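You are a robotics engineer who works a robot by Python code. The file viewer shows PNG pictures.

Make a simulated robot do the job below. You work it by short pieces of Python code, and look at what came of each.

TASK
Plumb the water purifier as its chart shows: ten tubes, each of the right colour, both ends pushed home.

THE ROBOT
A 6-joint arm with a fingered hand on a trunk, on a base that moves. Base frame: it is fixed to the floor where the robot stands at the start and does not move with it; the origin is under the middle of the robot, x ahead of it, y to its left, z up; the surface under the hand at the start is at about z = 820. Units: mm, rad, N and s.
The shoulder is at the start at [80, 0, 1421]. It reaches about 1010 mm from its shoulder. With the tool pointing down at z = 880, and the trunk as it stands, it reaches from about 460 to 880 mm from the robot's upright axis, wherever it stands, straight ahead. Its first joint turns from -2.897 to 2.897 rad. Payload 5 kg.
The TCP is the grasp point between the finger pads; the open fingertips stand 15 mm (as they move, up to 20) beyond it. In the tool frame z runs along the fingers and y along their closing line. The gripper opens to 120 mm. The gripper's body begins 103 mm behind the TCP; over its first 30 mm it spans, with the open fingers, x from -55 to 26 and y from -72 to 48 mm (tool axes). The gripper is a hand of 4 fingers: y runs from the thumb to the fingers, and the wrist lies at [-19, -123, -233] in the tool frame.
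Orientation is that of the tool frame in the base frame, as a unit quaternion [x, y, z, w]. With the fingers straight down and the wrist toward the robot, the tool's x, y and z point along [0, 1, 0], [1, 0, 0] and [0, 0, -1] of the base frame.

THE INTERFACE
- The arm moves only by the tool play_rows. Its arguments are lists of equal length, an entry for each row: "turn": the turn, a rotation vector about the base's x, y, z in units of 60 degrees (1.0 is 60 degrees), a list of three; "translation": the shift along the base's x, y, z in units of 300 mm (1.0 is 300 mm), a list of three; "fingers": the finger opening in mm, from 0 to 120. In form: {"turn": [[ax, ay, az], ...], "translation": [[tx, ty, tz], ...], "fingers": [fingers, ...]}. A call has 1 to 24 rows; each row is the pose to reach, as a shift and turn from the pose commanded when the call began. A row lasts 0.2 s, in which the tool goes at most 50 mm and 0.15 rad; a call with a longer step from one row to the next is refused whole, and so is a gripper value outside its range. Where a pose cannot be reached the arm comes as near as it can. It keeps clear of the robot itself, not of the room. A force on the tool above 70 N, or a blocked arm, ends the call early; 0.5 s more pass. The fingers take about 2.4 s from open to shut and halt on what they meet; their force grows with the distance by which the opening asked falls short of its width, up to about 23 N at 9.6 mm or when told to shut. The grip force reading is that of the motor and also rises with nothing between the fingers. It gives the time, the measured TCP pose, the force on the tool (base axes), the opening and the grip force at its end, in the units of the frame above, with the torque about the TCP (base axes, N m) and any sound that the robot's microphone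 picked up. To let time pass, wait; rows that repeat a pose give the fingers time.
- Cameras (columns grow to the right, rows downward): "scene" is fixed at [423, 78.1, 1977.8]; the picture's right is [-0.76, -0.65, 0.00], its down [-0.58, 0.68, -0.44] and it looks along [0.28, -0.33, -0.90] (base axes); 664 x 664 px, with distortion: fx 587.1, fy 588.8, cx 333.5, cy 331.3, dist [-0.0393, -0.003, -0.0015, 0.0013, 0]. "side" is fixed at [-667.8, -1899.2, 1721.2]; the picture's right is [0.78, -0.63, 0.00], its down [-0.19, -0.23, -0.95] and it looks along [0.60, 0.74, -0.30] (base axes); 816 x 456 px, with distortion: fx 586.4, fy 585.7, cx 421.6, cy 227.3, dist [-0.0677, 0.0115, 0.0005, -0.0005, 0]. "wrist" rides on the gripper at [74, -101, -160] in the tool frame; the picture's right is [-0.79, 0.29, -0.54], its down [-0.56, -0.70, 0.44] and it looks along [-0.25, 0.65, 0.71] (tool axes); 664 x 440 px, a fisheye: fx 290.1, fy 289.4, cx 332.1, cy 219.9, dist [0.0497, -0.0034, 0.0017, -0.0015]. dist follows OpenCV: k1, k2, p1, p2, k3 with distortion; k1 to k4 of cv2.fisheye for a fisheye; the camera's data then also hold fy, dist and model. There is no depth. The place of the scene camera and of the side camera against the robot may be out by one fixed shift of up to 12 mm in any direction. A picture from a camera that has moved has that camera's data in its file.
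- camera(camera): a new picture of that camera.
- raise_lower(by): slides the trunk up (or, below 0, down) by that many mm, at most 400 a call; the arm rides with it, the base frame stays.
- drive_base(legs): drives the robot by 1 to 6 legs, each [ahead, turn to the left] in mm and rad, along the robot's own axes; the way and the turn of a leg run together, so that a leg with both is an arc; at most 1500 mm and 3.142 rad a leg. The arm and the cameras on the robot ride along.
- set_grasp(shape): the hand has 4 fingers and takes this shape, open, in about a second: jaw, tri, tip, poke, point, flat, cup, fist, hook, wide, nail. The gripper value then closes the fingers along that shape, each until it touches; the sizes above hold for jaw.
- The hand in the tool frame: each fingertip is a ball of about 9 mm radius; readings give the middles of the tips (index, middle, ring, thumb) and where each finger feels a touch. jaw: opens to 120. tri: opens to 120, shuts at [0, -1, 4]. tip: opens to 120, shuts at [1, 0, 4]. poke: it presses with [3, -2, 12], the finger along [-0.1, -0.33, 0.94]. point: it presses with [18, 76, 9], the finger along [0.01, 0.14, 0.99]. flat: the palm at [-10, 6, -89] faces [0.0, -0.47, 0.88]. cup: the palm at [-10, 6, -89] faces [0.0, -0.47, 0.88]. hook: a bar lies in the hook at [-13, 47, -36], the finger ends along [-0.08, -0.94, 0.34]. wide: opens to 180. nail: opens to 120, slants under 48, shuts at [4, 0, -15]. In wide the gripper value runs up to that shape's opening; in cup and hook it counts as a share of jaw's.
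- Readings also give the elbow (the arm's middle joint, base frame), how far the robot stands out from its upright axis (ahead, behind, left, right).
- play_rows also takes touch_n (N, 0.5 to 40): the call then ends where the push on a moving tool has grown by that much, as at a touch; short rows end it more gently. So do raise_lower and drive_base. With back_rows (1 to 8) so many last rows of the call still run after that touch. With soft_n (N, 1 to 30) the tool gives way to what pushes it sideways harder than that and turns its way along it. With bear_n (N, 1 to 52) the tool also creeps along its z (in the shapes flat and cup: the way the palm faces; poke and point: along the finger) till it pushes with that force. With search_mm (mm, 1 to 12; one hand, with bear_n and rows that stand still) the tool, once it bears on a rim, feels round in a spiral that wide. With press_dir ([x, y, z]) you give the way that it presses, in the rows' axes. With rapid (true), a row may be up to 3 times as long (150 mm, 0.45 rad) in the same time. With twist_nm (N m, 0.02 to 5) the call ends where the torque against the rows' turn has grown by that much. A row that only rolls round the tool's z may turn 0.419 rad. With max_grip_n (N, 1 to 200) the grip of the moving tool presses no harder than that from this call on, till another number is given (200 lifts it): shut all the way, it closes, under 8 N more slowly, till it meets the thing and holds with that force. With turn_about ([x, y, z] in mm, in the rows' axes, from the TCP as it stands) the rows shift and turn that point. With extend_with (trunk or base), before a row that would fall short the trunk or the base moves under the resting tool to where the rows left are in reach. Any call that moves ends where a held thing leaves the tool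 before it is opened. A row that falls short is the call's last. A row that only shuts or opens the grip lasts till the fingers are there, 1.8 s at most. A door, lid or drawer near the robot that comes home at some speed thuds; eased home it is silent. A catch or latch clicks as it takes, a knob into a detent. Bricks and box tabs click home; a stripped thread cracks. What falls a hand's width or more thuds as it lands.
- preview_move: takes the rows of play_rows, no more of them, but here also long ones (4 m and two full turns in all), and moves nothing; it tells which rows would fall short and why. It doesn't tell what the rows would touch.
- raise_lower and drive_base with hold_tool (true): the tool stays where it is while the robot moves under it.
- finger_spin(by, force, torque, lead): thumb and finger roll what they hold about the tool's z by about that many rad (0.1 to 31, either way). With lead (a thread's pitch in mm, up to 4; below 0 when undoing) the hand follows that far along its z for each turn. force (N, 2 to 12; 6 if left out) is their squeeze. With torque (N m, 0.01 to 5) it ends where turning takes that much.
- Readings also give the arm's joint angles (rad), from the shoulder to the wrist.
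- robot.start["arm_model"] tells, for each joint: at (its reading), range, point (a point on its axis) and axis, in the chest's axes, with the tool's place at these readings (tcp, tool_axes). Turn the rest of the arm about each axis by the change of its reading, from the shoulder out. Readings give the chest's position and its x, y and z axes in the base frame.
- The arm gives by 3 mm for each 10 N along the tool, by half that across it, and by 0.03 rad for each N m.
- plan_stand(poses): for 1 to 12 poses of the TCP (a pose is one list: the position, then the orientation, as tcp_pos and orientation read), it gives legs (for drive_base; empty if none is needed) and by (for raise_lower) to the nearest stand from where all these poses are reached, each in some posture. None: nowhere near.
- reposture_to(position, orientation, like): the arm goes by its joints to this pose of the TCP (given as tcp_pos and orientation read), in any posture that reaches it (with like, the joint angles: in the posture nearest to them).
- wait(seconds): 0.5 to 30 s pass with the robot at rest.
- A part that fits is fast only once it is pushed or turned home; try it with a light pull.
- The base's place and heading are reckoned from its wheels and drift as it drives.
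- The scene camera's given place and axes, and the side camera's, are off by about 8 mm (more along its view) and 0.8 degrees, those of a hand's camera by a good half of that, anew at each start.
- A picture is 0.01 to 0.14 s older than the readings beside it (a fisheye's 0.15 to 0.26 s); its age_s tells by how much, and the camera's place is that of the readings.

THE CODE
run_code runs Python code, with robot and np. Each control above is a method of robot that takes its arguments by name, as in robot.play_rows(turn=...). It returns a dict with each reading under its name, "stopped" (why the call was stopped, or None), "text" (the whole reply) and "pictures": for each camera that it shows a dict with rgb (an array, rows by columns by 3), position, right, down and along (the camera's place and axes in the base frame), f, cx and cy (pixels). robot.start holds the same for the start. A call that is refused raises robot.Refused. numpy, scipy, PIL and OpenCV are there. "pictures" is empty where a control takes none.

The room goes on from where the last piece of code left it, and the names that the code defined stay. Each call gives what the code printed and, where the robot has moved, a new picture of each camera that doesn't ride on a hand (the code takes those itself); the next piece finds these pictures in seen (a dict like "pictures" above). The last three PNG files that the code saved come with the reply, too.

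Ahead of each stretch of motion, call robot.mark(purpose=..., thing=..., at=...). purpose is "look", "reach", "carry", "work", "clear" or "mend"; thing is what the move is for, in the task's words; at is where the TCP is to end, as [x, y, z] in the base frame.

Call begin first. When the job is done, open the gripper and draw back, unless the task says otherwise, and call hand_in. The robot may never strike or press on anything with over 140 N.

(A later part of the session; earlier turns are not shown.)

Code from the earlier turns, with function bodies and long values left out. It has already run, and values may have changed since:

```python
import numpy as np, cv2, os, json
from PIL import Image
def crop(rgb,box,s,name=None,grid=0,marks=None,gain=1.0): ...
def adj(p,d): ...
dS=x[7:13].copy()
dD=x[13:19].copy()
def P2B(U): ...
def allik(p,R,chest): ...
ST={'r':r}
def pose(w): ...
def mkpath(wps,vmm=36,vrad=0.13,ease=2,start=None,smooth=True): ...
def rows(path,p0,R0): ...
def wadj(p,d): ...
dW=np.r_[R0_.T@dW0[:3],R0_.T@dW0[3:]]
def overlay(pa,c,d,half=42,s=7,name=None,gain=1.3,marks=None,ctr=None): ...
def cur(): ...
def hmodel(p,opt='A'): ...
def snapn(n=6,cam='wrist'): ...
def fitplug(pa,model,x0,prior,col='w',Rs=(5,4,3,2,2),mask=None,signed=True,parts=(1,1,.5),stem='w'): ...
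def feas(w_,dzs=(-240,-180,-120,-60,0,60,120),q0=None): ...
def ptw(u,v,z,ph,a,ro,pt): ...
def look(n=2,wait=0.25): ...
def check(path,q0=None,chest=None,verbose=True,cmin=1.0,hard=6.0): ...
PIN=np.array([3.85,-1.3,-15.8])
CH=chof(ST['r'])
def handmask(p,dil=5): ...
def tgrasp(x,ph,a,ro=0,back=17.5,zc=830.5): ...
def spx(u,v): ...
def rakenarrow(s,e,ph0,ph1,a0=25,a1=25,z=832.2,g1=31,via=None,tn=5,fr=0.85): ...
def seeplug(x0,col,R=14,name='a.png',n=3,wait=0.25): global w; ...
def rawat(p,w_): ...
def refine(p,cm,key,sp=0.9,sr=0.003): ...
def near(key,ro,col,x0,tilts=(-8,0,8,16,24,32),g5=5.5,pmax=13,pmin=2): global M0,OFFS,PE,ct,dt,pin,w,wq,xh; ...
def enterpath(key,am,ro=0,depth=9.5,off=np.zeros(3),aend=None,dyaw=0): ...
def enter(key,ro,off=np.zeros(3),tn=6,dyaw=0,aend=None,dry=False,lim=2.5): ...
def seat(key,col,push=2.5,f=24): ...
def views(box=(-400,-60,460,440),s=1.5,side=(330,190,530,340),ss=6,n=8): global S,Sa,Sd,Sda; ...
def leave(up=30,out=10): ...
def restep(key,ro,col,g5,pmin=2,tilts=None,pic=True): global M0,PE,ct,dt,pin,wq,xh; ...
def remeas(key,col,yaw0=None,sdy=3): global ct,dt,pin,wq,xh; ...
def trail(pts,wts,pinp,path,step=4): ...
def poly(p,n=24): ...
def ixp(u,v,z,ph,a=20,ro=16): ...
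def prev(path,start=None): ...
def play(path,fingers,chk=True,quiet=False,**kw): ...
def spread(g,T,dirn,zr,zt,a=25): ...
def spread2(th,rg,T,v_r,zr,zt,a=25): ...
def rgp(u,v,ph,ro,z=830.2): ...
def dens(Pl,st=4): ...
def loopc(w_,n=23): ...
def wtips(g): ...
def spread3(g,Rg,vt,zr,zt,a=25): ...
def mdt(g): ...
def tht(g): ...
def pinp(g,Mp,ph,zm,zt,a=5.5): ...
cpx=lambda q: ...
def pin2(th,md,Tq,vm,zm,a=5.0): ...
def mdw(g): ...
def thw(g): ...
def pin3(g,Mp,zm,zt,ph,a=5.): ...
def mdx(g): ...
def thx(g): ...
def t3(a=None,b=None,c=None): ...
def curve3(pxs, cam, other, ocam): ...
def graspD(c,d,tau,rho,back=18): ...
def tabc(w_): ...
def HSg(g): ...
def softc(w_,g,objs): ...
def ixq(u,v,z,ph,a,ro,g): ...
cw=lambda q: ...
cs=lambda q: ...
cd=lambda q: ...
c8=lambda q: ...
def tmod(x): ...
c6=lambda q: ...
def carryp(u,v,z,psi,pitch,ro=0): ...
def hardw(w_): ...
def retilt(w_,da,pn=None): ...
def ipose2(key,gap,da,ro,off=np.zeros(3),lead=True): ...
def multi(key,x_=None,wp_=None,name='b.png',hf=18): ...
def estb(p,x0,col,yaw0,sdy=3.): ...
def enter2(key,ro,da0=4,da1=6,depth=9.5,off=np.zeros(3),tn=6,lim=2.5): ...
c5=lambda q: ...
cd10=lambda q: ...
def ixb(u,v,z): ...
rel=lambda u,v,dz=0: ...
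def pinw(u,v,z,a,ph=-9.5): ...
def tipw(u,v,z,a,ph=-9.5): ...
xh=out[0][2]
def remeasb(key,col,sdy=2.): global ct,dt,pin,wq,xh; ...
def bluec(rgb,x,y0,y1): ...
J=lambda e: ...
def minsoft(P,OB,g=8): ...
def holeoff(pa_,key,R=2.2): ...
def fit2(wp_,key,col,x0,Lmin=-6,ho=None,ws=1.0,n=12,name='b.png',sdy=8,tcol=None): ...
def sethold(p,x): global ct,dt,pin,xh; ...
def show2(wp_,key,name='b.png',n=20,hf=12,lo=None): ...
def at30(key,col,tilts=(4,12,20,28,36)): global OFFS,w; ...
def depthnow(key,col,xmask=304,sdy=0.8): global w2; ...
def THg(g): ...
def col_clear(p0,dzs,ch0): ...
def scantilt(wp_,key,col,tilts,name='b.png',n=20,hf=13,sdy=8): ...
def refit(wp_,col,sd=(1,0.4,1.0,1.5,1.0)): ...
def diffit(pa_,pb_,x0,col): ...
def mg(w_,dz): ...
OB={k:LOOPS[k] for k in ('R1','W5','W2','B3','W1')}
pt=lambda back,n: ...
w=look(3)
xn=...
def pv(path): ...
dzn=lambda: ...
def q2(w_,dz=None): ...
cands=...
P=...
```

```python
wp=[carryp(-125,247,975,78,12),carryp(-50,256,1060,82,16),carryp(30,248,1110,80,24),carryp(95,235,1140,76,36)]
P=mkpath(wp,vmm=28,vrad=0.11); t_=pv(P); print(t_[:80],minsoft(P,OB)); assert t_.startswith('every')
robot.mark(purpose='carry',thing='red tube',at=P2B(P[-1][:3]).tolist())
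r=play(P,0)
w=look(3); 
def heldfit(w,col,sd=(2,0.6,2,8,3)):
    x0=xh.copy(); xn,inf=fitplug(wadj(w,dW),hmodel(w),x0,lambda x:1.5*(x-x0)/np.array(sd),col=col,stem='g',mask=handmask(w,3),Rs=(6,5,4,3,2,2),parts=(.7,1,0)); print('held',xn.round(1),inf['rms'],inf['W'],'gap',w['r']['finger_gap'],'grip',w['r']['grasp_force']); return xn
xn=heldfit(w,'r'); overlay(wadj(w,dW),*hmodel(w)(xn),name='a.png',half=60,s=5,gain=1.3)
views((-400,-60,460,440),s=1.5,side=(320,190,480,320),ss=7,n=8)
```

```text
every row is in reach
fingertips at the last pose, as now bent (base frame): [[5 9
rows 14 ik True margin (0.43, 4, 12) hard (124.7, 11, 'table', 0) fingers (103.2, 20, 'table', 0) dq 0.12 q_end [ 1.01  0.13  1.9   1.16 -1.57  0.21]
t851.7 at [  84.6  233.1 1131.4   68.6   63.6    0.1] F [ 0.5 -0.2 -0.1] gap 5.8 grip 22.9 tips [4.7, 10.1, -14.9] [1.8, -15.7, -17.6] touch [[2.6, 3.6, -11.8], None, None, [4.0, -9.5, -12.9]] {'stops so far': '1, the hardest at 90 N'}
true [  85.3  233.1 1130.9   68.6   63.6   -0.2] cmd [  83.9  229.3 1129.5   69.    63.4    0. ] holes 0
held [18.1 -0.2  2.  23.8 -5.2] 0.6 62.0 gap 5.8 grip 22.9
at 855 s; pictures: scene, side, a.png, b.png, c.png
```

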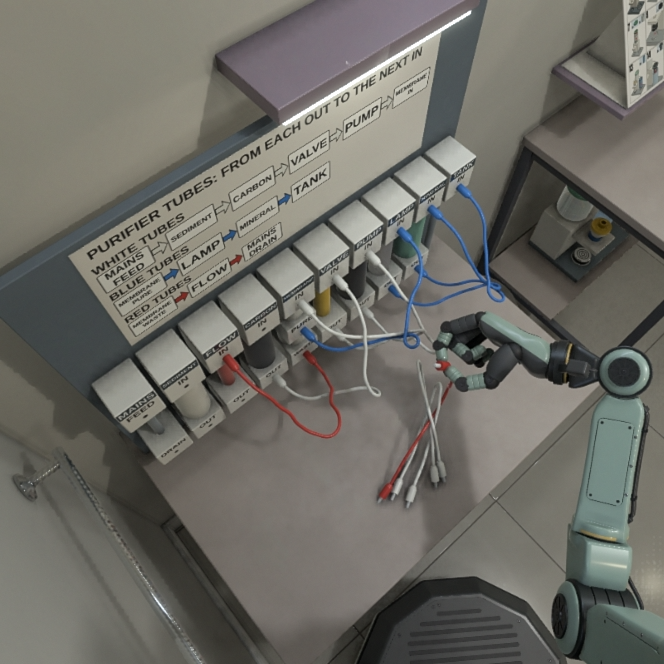

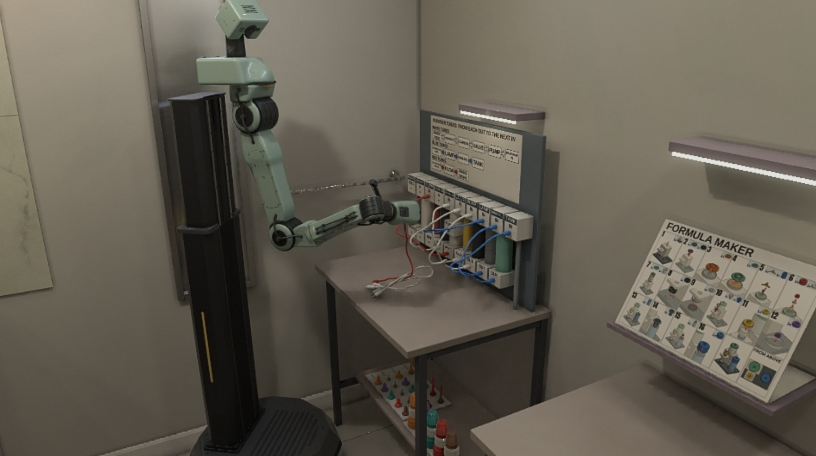

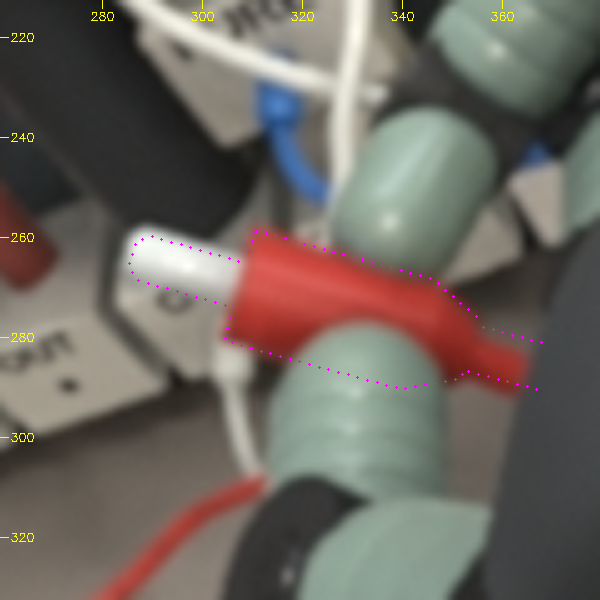

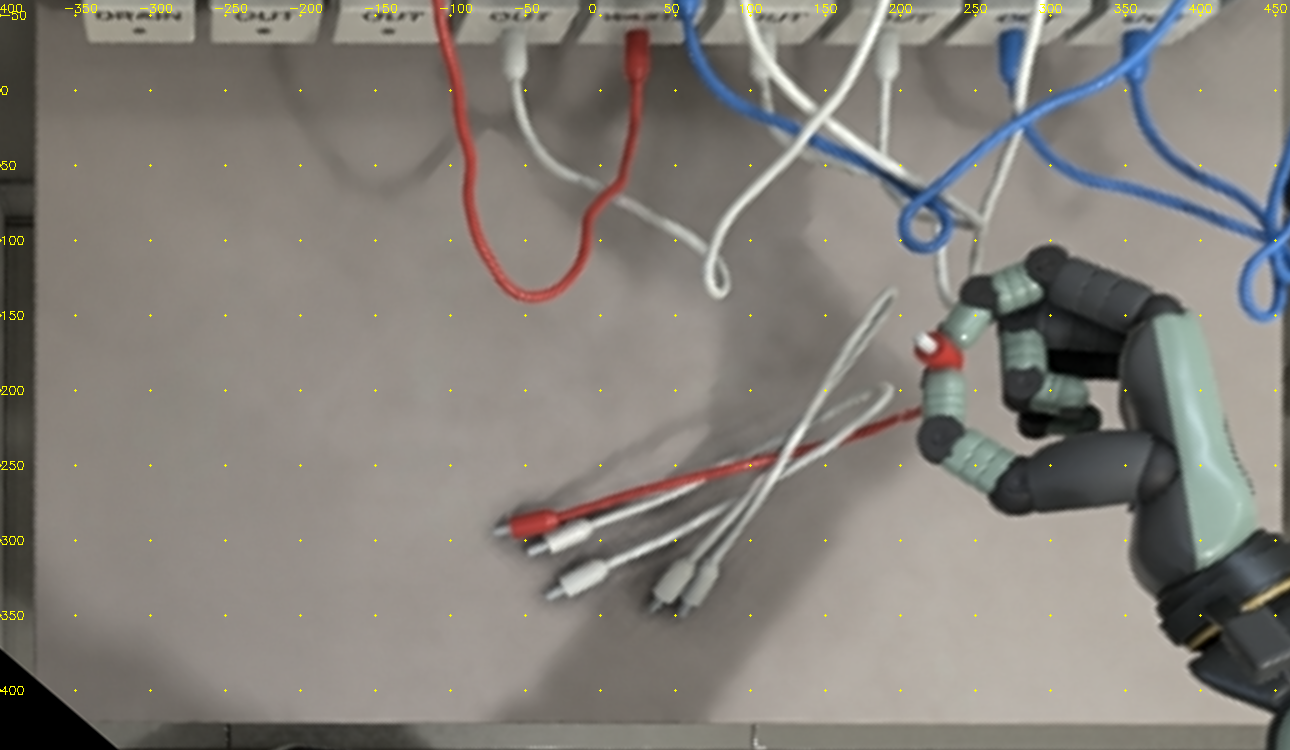

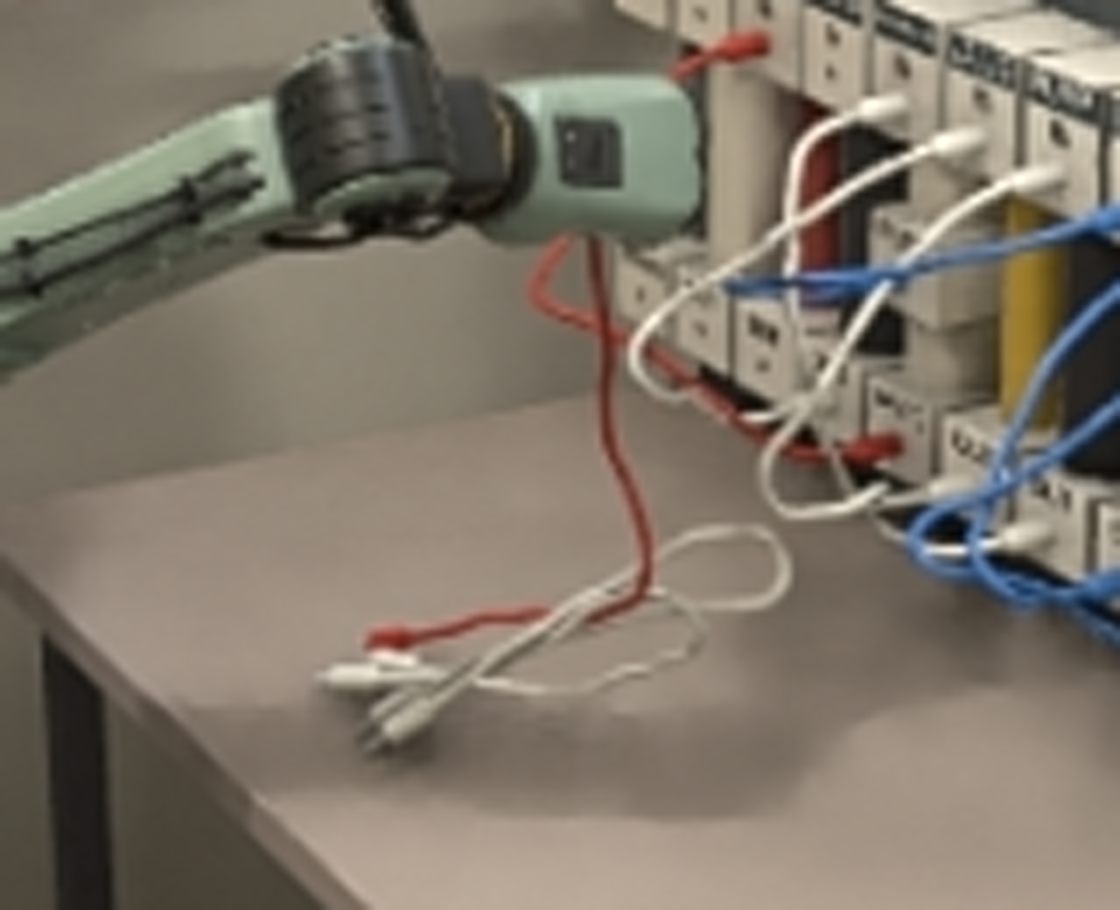

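```python
wp=[carryp(100,238,1200,74,40),carryp(95,240,1260,72,42)]
P=mkpath(wp,vmm=24,vrad=0.11); t_=pv(P); print(t_[:80],minsoft(P,OB)); assert t_.startswith('every')
robot.mark(purpose='carry',thing='red tube',at=P2B(P[-1][:3]).tolist())
r=play(P,0)
views((-400,-60,460,440),s=1.5,side=(320,190,480,320),ss=7,n=4)
```

```text
every row is in reach
fingertips at the last pose, as now bent (base frame): [[5 66
rows 8 ik True margin (0.39, 4, 7) hard (221.4, 9, 'front', 0) fingers (183.5, 15, 'front', 0) dq 0.06 q_end [ 1.03  0.22  2.12  1.22 -1.62  0.57]
t858.2 at [  81.7  235.4 1252.2   64.9   69.8   -0.3] F [ 0.8  0.2 -1.4] gap 4.9 grip 23.2 tips [5.0, 9.7, -13.9] [3.2, -16.3, -17.3] touch [[3.5, 3.9, -11.0], None, None, [4.3, -10.2, -13.5]] {'stops so far': '1, the hardest at 90 N'}
at 858 s; pictures: scene, side, b.png, c.png
```

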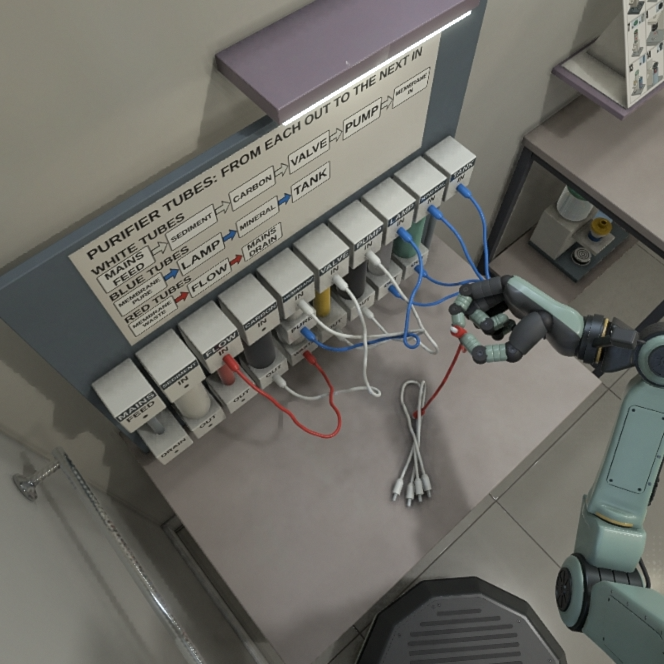

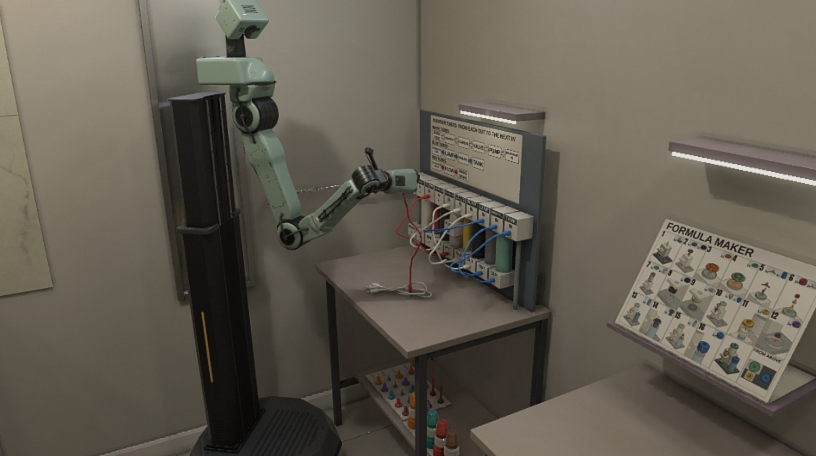

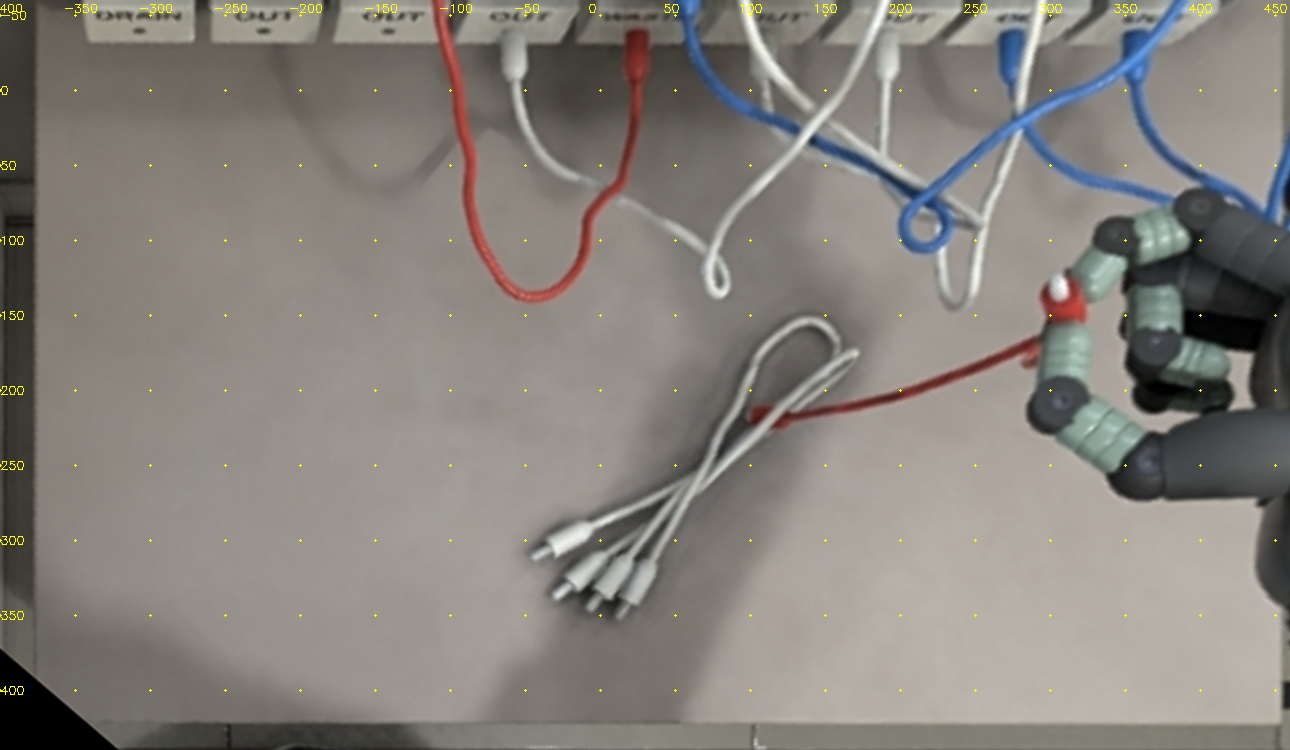

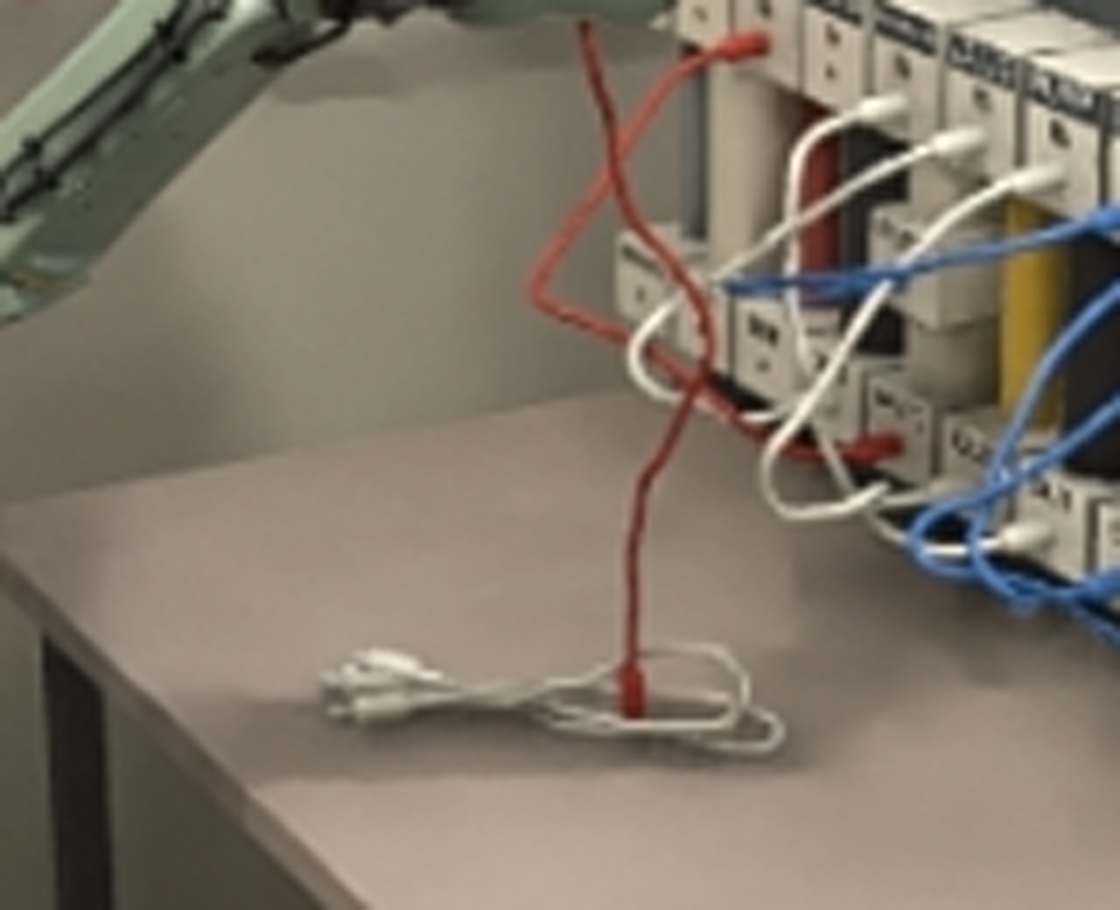

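```python
wp=[carryp(100,236,1335,70,44)]
P=mkpath(wp,vmm=20,vrad=0.11); t_=pv(P); print(t_[:80],minsoft(P,OB)); assert t_.startswith('every')
robot.mark(purpose='carry',thing='red tube',at=P2B(P[-1][:3]).tolist())
r=play(P,0)
views((-400,-60,460,440),s=1.5,side=(320,170,480,320),ss=7,n=4)
w=look(3); xn=heldfit(w,'r'); overlay(wadj(w,dW),*hmodel(w)(xn),name='a.png',half=60,s=5,gain=1.3)
```

```text
every row is in reach
fingertips at the last pose, as now bent (base frame): [[5 170
rows 6 ik True margin (0.36, 4, 5) hard (236.3, 9, 'front', 4) fingers (194.8, 15, 'front', 5) dq 0.05 q_end [ 1.04  0.34  2.2   1.23 -1.65  0.79]
t859.8 at [  88.8  229.4 1326.1   62.8   71.7   -0.2] F [-0.1 -0.3 -0.5] gap 4.7 grip 22.5 tips [5.0, 9.7, -13.9] [2.7, -16.8, -16.6] touch [[3.6, 3.7, -10.4], None, None, [3.6, -10.5, -12.6]] {'stops so far': '1, the hardest at 90 N'}
true [  88.7  229.6 1326.1   62.8   72.    -0.4] cmd [  88.3  228.6 1326.3   63.    71.4    0. ] holes 0
held [17.4 -0.1  2.5 15.8 -3.2] 0.55 57.0 gap 4.7 grip 22.5
at 862 s; pictures: scene, side, b.png, c.png, a.png
```

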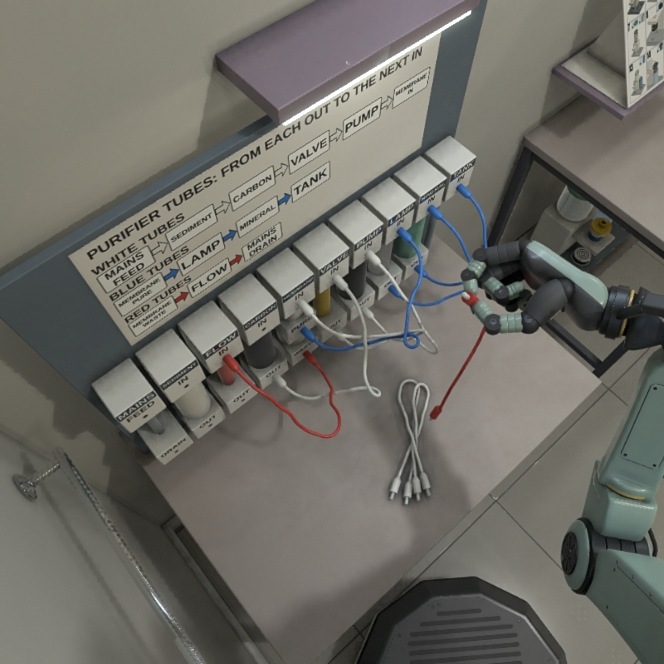

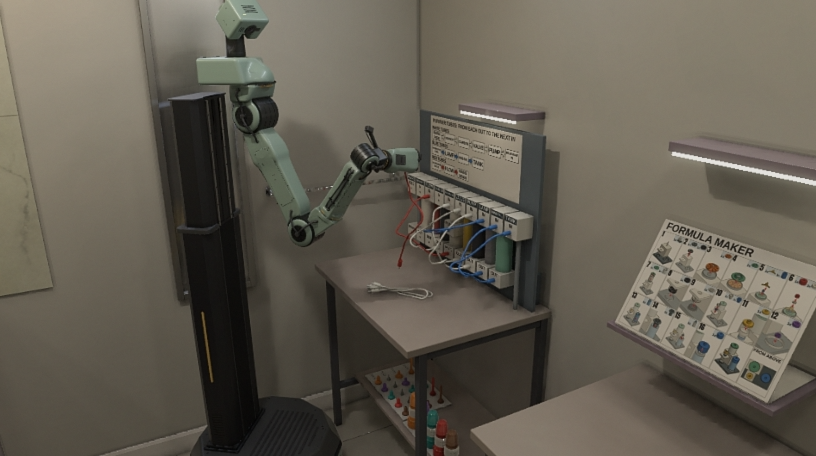

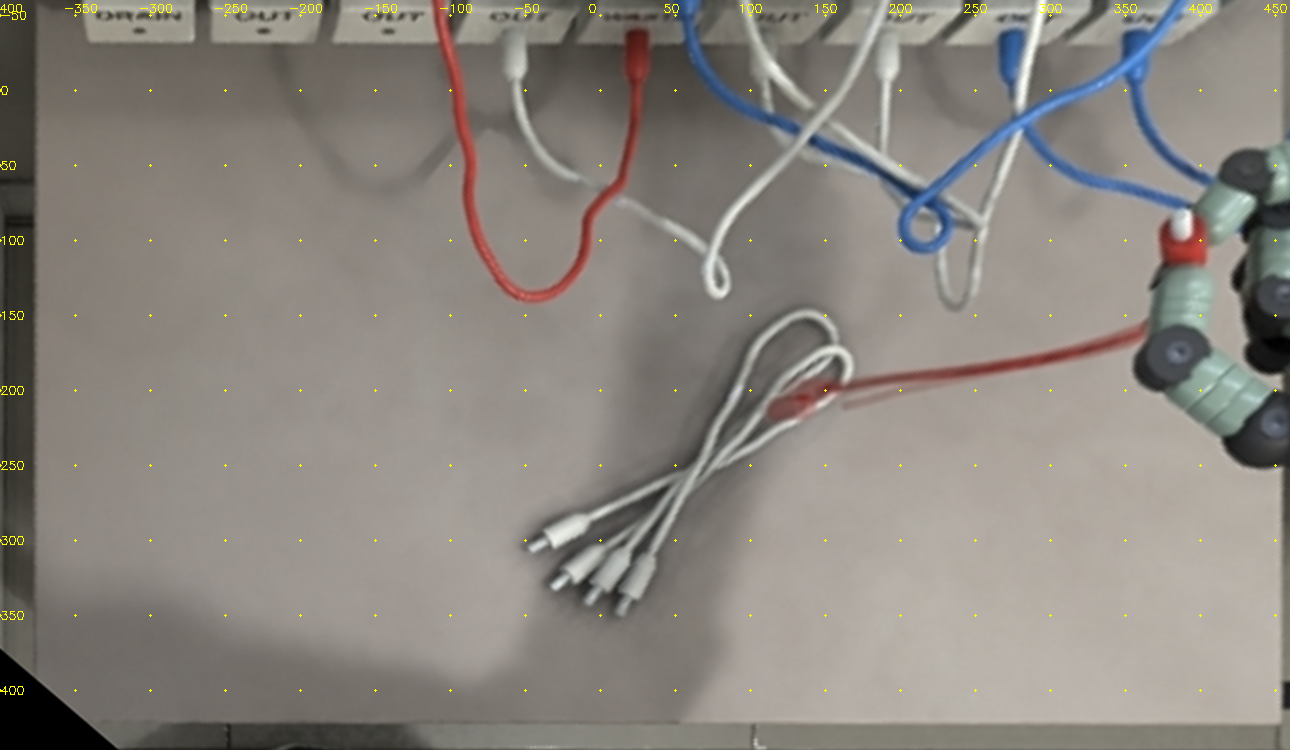

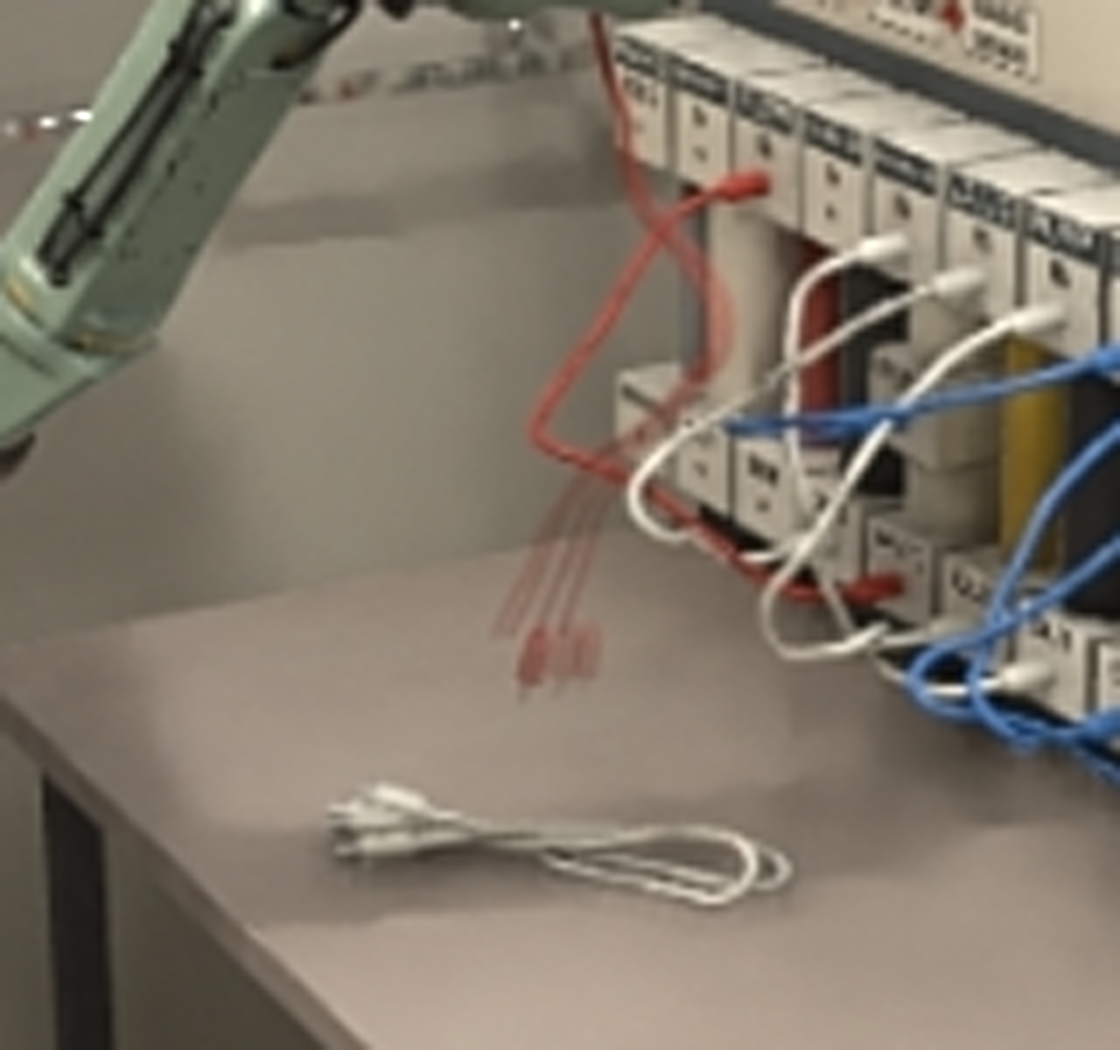

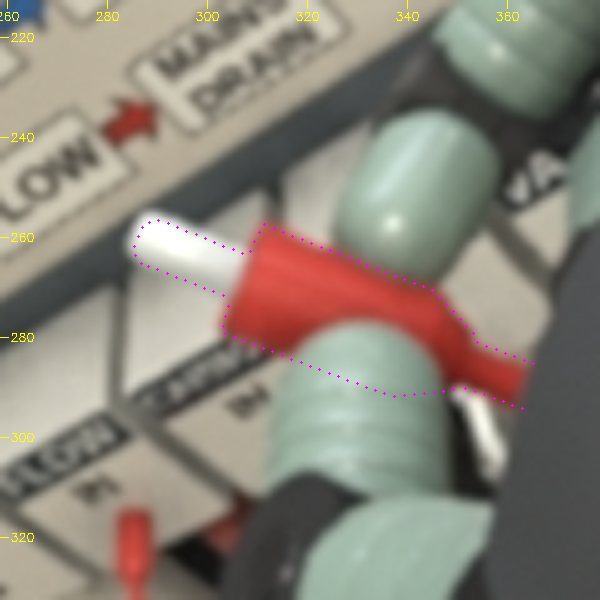

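```python
sethold(w,xn); ST['cmd']=w['true'].copy()
def hp(u,v,z,ph,a,ro=0): return ptw(u,v,z,ph,a,ro,PIN)
for w_ in [hp(-240,205,1320,55,62),hp(-240,205,1320,45,60),hp(-240,200,1250,50,56),hp(-235,200,1150,50,46),hp(-225,200,1050,48,36),hp(-215,190,950,42,28),hp(-200,170,880,35,24)]:
    print(w_.round(0),softc(w_,8,OB),[ (mg(w_,dz),round(q2(w_,dz),2)) for dz in (73,0,-58)])
```

```text
[-249.  197. 1309.   55.   62.    0.] R1:240(20) W5:329(11) W2:298(20) B3:351(11) W1:397(11) tab 467 hard 218 [('-0.01j2', np.float64(0.18)), ('-0.05j2', np.float64(0.43)), ('-0.06j4', np.float64(0.64))]
[-247.  196. 1309.   45.   60.    0.] R1:248(20) W5:336(20) W2:303(20) B3:361(11) W1:409(20) tab 468 hard 228 [('-0.01j2', np.float64(0.21)), ('-0.05j2', np.float64(0.46)), ('-0.09j4', np.float64(0.67))]
[-248.  192. 1238.   50.   56.    0.] R1:190(20) W5:289(11) W2:261(20) B3:311(20) W1:371(11) tab 401 hard 216 [(' 0.08j2', np.float64(0.07)), (' 0.00j2', np.float64(0.28)), ('-0.02j2', np.float64(0.47))]
[-241.  193. 1136.   50.   46.    0.] R1:123(15) W5:237(11) W2:217(15) B3:255(20) W1:336(11) tab 309 hard 203 [(' 0.23j2', np.float64(-0.03)), (' 0.12j2', np.float64(0.11)), (' 0.06j2', np.float64(0.27))]
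[-229.  195. 1035.   48.   36.    0.] R1:63(15) W5:189(11) W2:198(15) B3:211(15) W1:311(20) tab 217 hard 147 [(' 0.42j2', np.float64(-0.08)), (' 0.28j2', np.float64(0.01)), (' 0.19j2', np.float64(0.12))]
[-217.  186.  934.   42.   28.    0.] R1:37(15) W5:134(15) W2:213(9) B3:194(15) W1:268(15) tab 118 hard 114 [(' 0.70j2', np.float64(-0.05)), (' 0.52j2', np.float64(-0.01)), (' 0.41j2', np.float64(0.06))]
[-201.  167.  864.   35.   24.    0.] R1:46(9) W5:101(15) W2:225(9) B3:197(15) W1:240(15) tab 48 hard 91 [(' 0.83j4', np.float64(0.03)), (' 0.66j4', np.float64(0.04)), (' 0.52j4', np.float64(0.07))]
at 862 s; pictures: none, as the robot has not moved
```

```python
S=snapn(3,'scene'); Sa=adj(S,dS); Sd=snapn(3,'side'); Sda=adj(Sd,dD)
Image.fromarray(np.hstack([crop(S['rgb'],(400,280,520,440),5),crop(Sd['rgb'],(350,150,470,310),5,gain=1.4)])).save('a.png')
for (u,v) in [(-240,205),(-240,160),(-280,180),(-200,160),(-100,180)]:
    print((u,v),' | '.join(' '.join(mg(hp(u,v,1290,ph,a),73) for a in (50,62,74)) for ph in (90,75,60,30)))
```

```text
(-240, 205)  0.23j4  0.27j2  0.33j2 |  0.11j2  0.13j2  0.17j2 |  0.04j2  0.04j2  0.08j2 |  0.11j2  0.09j2  0.11j2
(-240, 160)  0.28j4  0.41j2  0.46j2 |  0.24j2  0.26j2  0.30j2 |  0.17j2  0.16j2  0.20j2 |  0.22j2  0.20j2  0.21j2
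(-280, 180)  0.29j4  0.34j2  0.39j2 |  0.20j2  0.21j2  0.25j2 |  0.14j2  0.13j2  0.16j2 |  0.21j4  0.21j2  0.23j2
(-200, 160)  0.25j4  0.42j4  0.48j2 |  0.24j2  0.26j2  0.31j2 |  0.15j2  0.15j2  0.19j2 |  0.17j2  0.14j2  0.17j2
(-100, 180)  0.16j4  0.30j4  0.43j4 |  0.22j4  0.28j2  0.34j2 |  0.11j2  0.13j2  0.18j2 |  0.03j2  0.02j2  0.05j2
at 864 s; pictures: a.png
```

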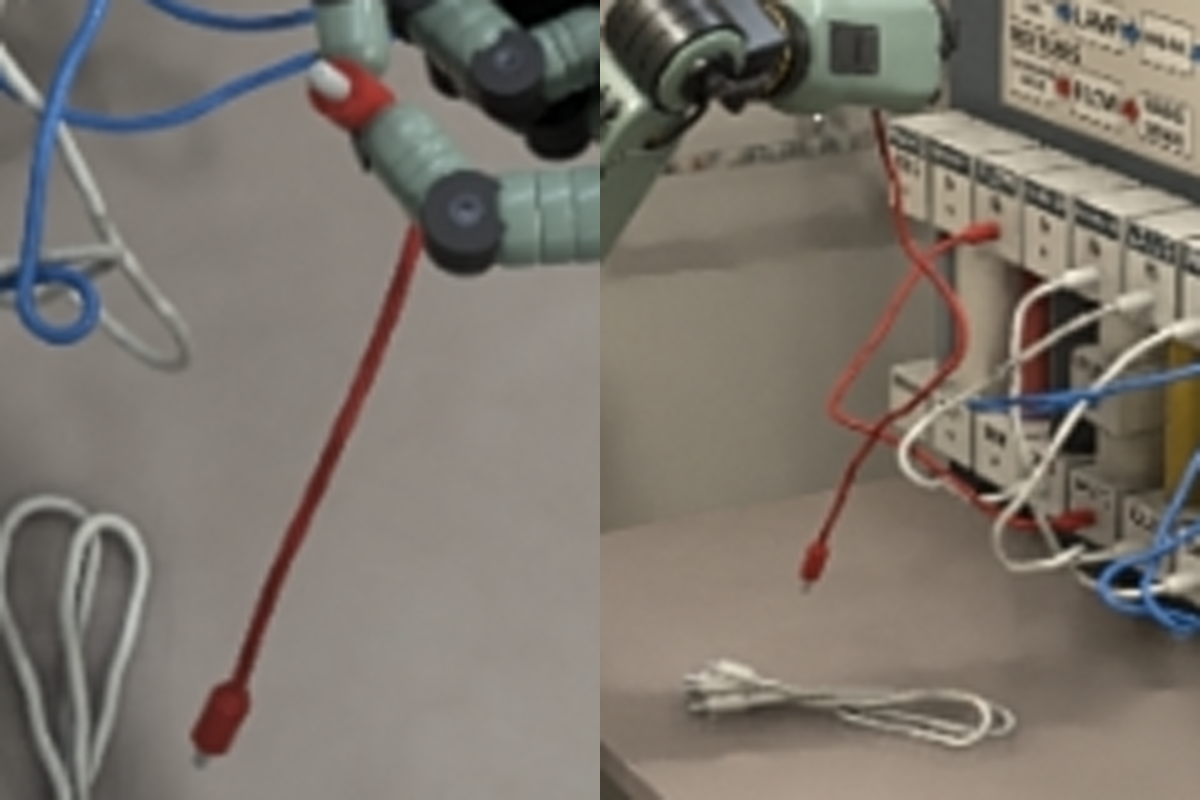

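```python
sc=lambda L:np.array(L,float)/5+[400,280]-0.4
sd=lambda L:(np.array(L,float)-[600,0])/5+[350,150]-0.4
print(curve3(sd([[806,588],[815,562],[855,465],[890,420],[950,365],[962,330],[940,280],[905,230],[880,120]]),Sda,sc([[200,765],[220,720],[275,580],[340,430],[415,235],[430,170],[400,120]]),Sa))
```

```text
[[  84.  286.  935.    0.]
 [  91.  282.  957.    0.]
 [ 122.  265. 1037.    0.]
 [ 150.  252. 1077.    0.]
 [ 195.  229. 1126.    0.]
 [ 200.  222. 1151.    0.]
 [ 182.  229. 1183.    0.]
 [ 155.  242. 1214.    0.]
 [ 126.  245. 1285.    0.]]
at 864 s; pictures: none, as the robot has not moved
```

```python
wps=[hp(40,215,1305,58,68),hp(-110,175,1280,36,66),hp(-225,160,1275,20,66),hp(-238,160,1200,20,64)]
P=mkpath(wps,vmm=26,vrad=0.09,ease=4); print(len(P),pv(P)[:200])
for w_ in P[::2]: print(w_.round(0),softc(w_,8,OB),mg(w_,73),round(q2(w_),2))
print(check(P))
for w_ in [hp(-235,155,1100,20,58),hp(-228,150,1000,20,50),hp(-215,140,900,18,38)]:
    print(w_.round(0),softc(w_,8,OB),[ (mg(w_,dz),round(q2(w_,dz),2)) for dz in (73,0,-58)])
print(col_clear(P[-1],[0,-40,-80,-130],73))
for x_ in ([-280,195,827.3,60,0],[-280,195,827.3,90,0]): print(feas(tgrasp(x_,x_[3]-8,30),(-58,0)),q2(tgrasp(x_,x_[3]-8,30),-58))
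```

```text
20 every row is in reach
fingertips at the last pose, as now bent (base frame): [[646.0, 5.0, 1201.0], [589.0, 5.0, 1211.0], [571.0, 4.0, 1195.0], [638.0, 30.0, 1200.0]]
[  85.  228. 1324.   62.   72.   -0.] R1:369(16) W5:256(20) W2:237(20) B3:231(20) W1:248(20) tab 472 hard 237  0.35j2 0.32
[  63.  220. 1314.   61.   70.   -0.] R1:346(16) W5:241(20) W2:226(20) B3:220(20) W1:240(20) tab 464 hard 231  0.29j2 0.28
[  24.  206. 1299.   56.   69.   -0.] R1:308(23) W5:219(20) W2:212(20) B3:208(20) W1:232(20) tab 450 hard 227  0.19j2 0.19
[ -22.  192. 1287.   50.   67.   -0.] R1:270(24) W5:206(20) W2:207(20) B3:208(20) W1:236(20) tab 439 hard 222  0.10j2 0.11
[ -68.  178. 1279.   43.   67.    0.] R1:237(16) W5:207(20) W2:198(20) B3:219(20) W1:254(20) tab 432 hard 212  0.04j2 0.04
[-115.  166. 1272.   36.   66.    0.] R1:211(16) W5:221(20) W2:202(20) B3:242(20) W1:281(20) tab 426 hard 211  0.04j2 0.02
[-164.  157. 1268.   29.   66.    0.] R1:195(16) W5:246(20) W2:219(20) B3:275(20) W1:317(20) tab 422 hard 209  0.10j2 0.06
[-209.  151. 1254.   23.   66.    0.] R1:182(16) W5:271(20) W2:239(20) B3:295(20) W1:349(15) tab 408 hard 202  0.22j2 0.11
[-234.  148. 1218.   20.   65.    0.] R1:156(16) W5:271(20) W2:234(15) B3:287(20) W1:354(15) tab 373 hard 153  0.33j2 0.1
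[-240.  148. 1194.   20.   64.    0.] R1:141(16) W5:265(20) W2:227(15) B3:278(20) W1:351(15) tab 350 hard 132  0.38j2 0.08
rows 20 ik True margin (0.03, 2, 9) hard (128.6, 2, 'bar', 19) fingers (138.5, 14, 'bar', 19) dq 0.20 q_end [-0.48  0.07  2.17 -0.9  -1.37  2.  ]
(False, array([-0.48,  0.07,  2.17, -0.9 , -1.37,  2.  ]))
[-238.  144. 1088.   20.   58.    0.] R1:75(16) W5:217(20) W2:193(15) B3:220(15) W1:326(15) tab 250 hard 85 [(' 0.58j2', np.float64(0.02)), (' 0.43j2', np.float64(0.09)), (' 0.35j2', np.float64(0.18))]
[-230.  141.  987.   20.   50.    0.] R1:28(15) W5:153(15) W2:195(15) B3:188(15) W1:280(15) tab 156 hard 76 [(' 0.79j4', np.float64(0.01)), (' 0.62j2', np.float64(0.05)), (' 0.50j2', np.float64(0.11))]
[-216.  133.  885.   18.   38.    0.] R1:49(9) W5:104(15) W2:228(9) B3:192(15) W1:246(15) tab 66 hard 93 [(' 0.80j4', np.float64(0.1)), (' 0.65j4', np.float64(0.1)), (' 0.53j4', np.float64(0.13))]
(74, np.float64(0.39))
 -58:m0.66j2c34q7=1.4 0:m0.82j2c34q7=1.4 -0.06688701919799023
 -58:m0.69j2c34q7=0.5 0:m0.85j2c34q7=0.5 -0.0347245847847657
at 864 s; pictures: scene, side
```

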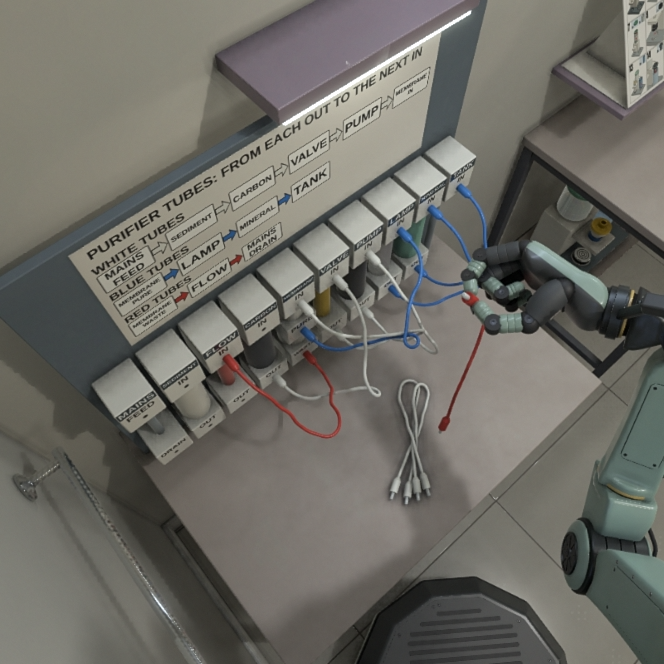

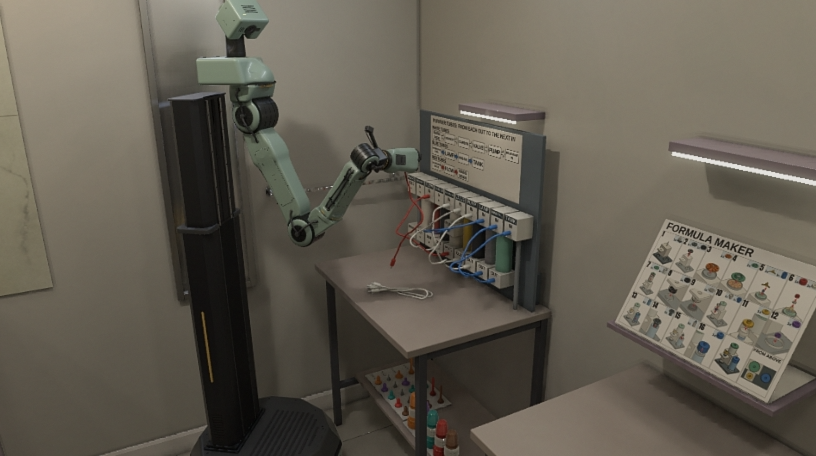

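```python
wps=[hp(40,220,1300,62,69),hp(-120,195,1270,54,68),hp(-228,162,1275,22,66),hp(-238,160,1200,20,64)]
P=mkpath(wps,vmm=26,vrad=0.09,ease=4); t_=pv(P); print(len(P),t_[:60],min(mg(x_,73) for x_ in P)); assert t_.startswith('every')
robot.mark(purpose='carry',thing='red tube',at=P2B(P[-1][:3]).tolist())
r=play(P,0)
w=look(3); xn=heldfit(w,'r'); overlay(wadj(w,dW),*hmodel(w)(xn),name='a.png',half=60,s=5,gain=1.3)
views((-400,-60,460,440),s=1.5,side=(300,150,460,310),ss=6,n=4)
```

```text
21 every row is in reach
fingertips at the last pose, as now be  0.05j2
rows 21 ik True margin (0.05, 2, 11) hard (128.6, 2, 'bar', 20) fingers (138.5, 14, 'bar', 20) dq 0.25 q_end [-0.48  0.07  2.17 -0.9  -1.37  2.  ]
t868.7 at [-240.9  147.2 1189.7   20.    63.9    0.4] F [-0.2  0.4  0. ] gap 4.6 grip 22.7 tips [5.0, 9.7, -13.9] [2.7, -16.8, -16.6] touch [[1.7, 4.3, -10.7], None, None, [3.8, -9.8, -11.4]] {'stops so far': '1, the hardest at 90 N'}
true [-242.3  148.4 1188.9   19.8   63.8    0.3] cmd [-241.1  147.8 1189.6   20.    64.     0. ] holes 3
held [17.7 -0.   1.9 13.1 -3.4] 0.72 62.0 gap 4.6 grip 22.7
at 869 s; pictures: scene, side, a.png, b.png, c.png
```

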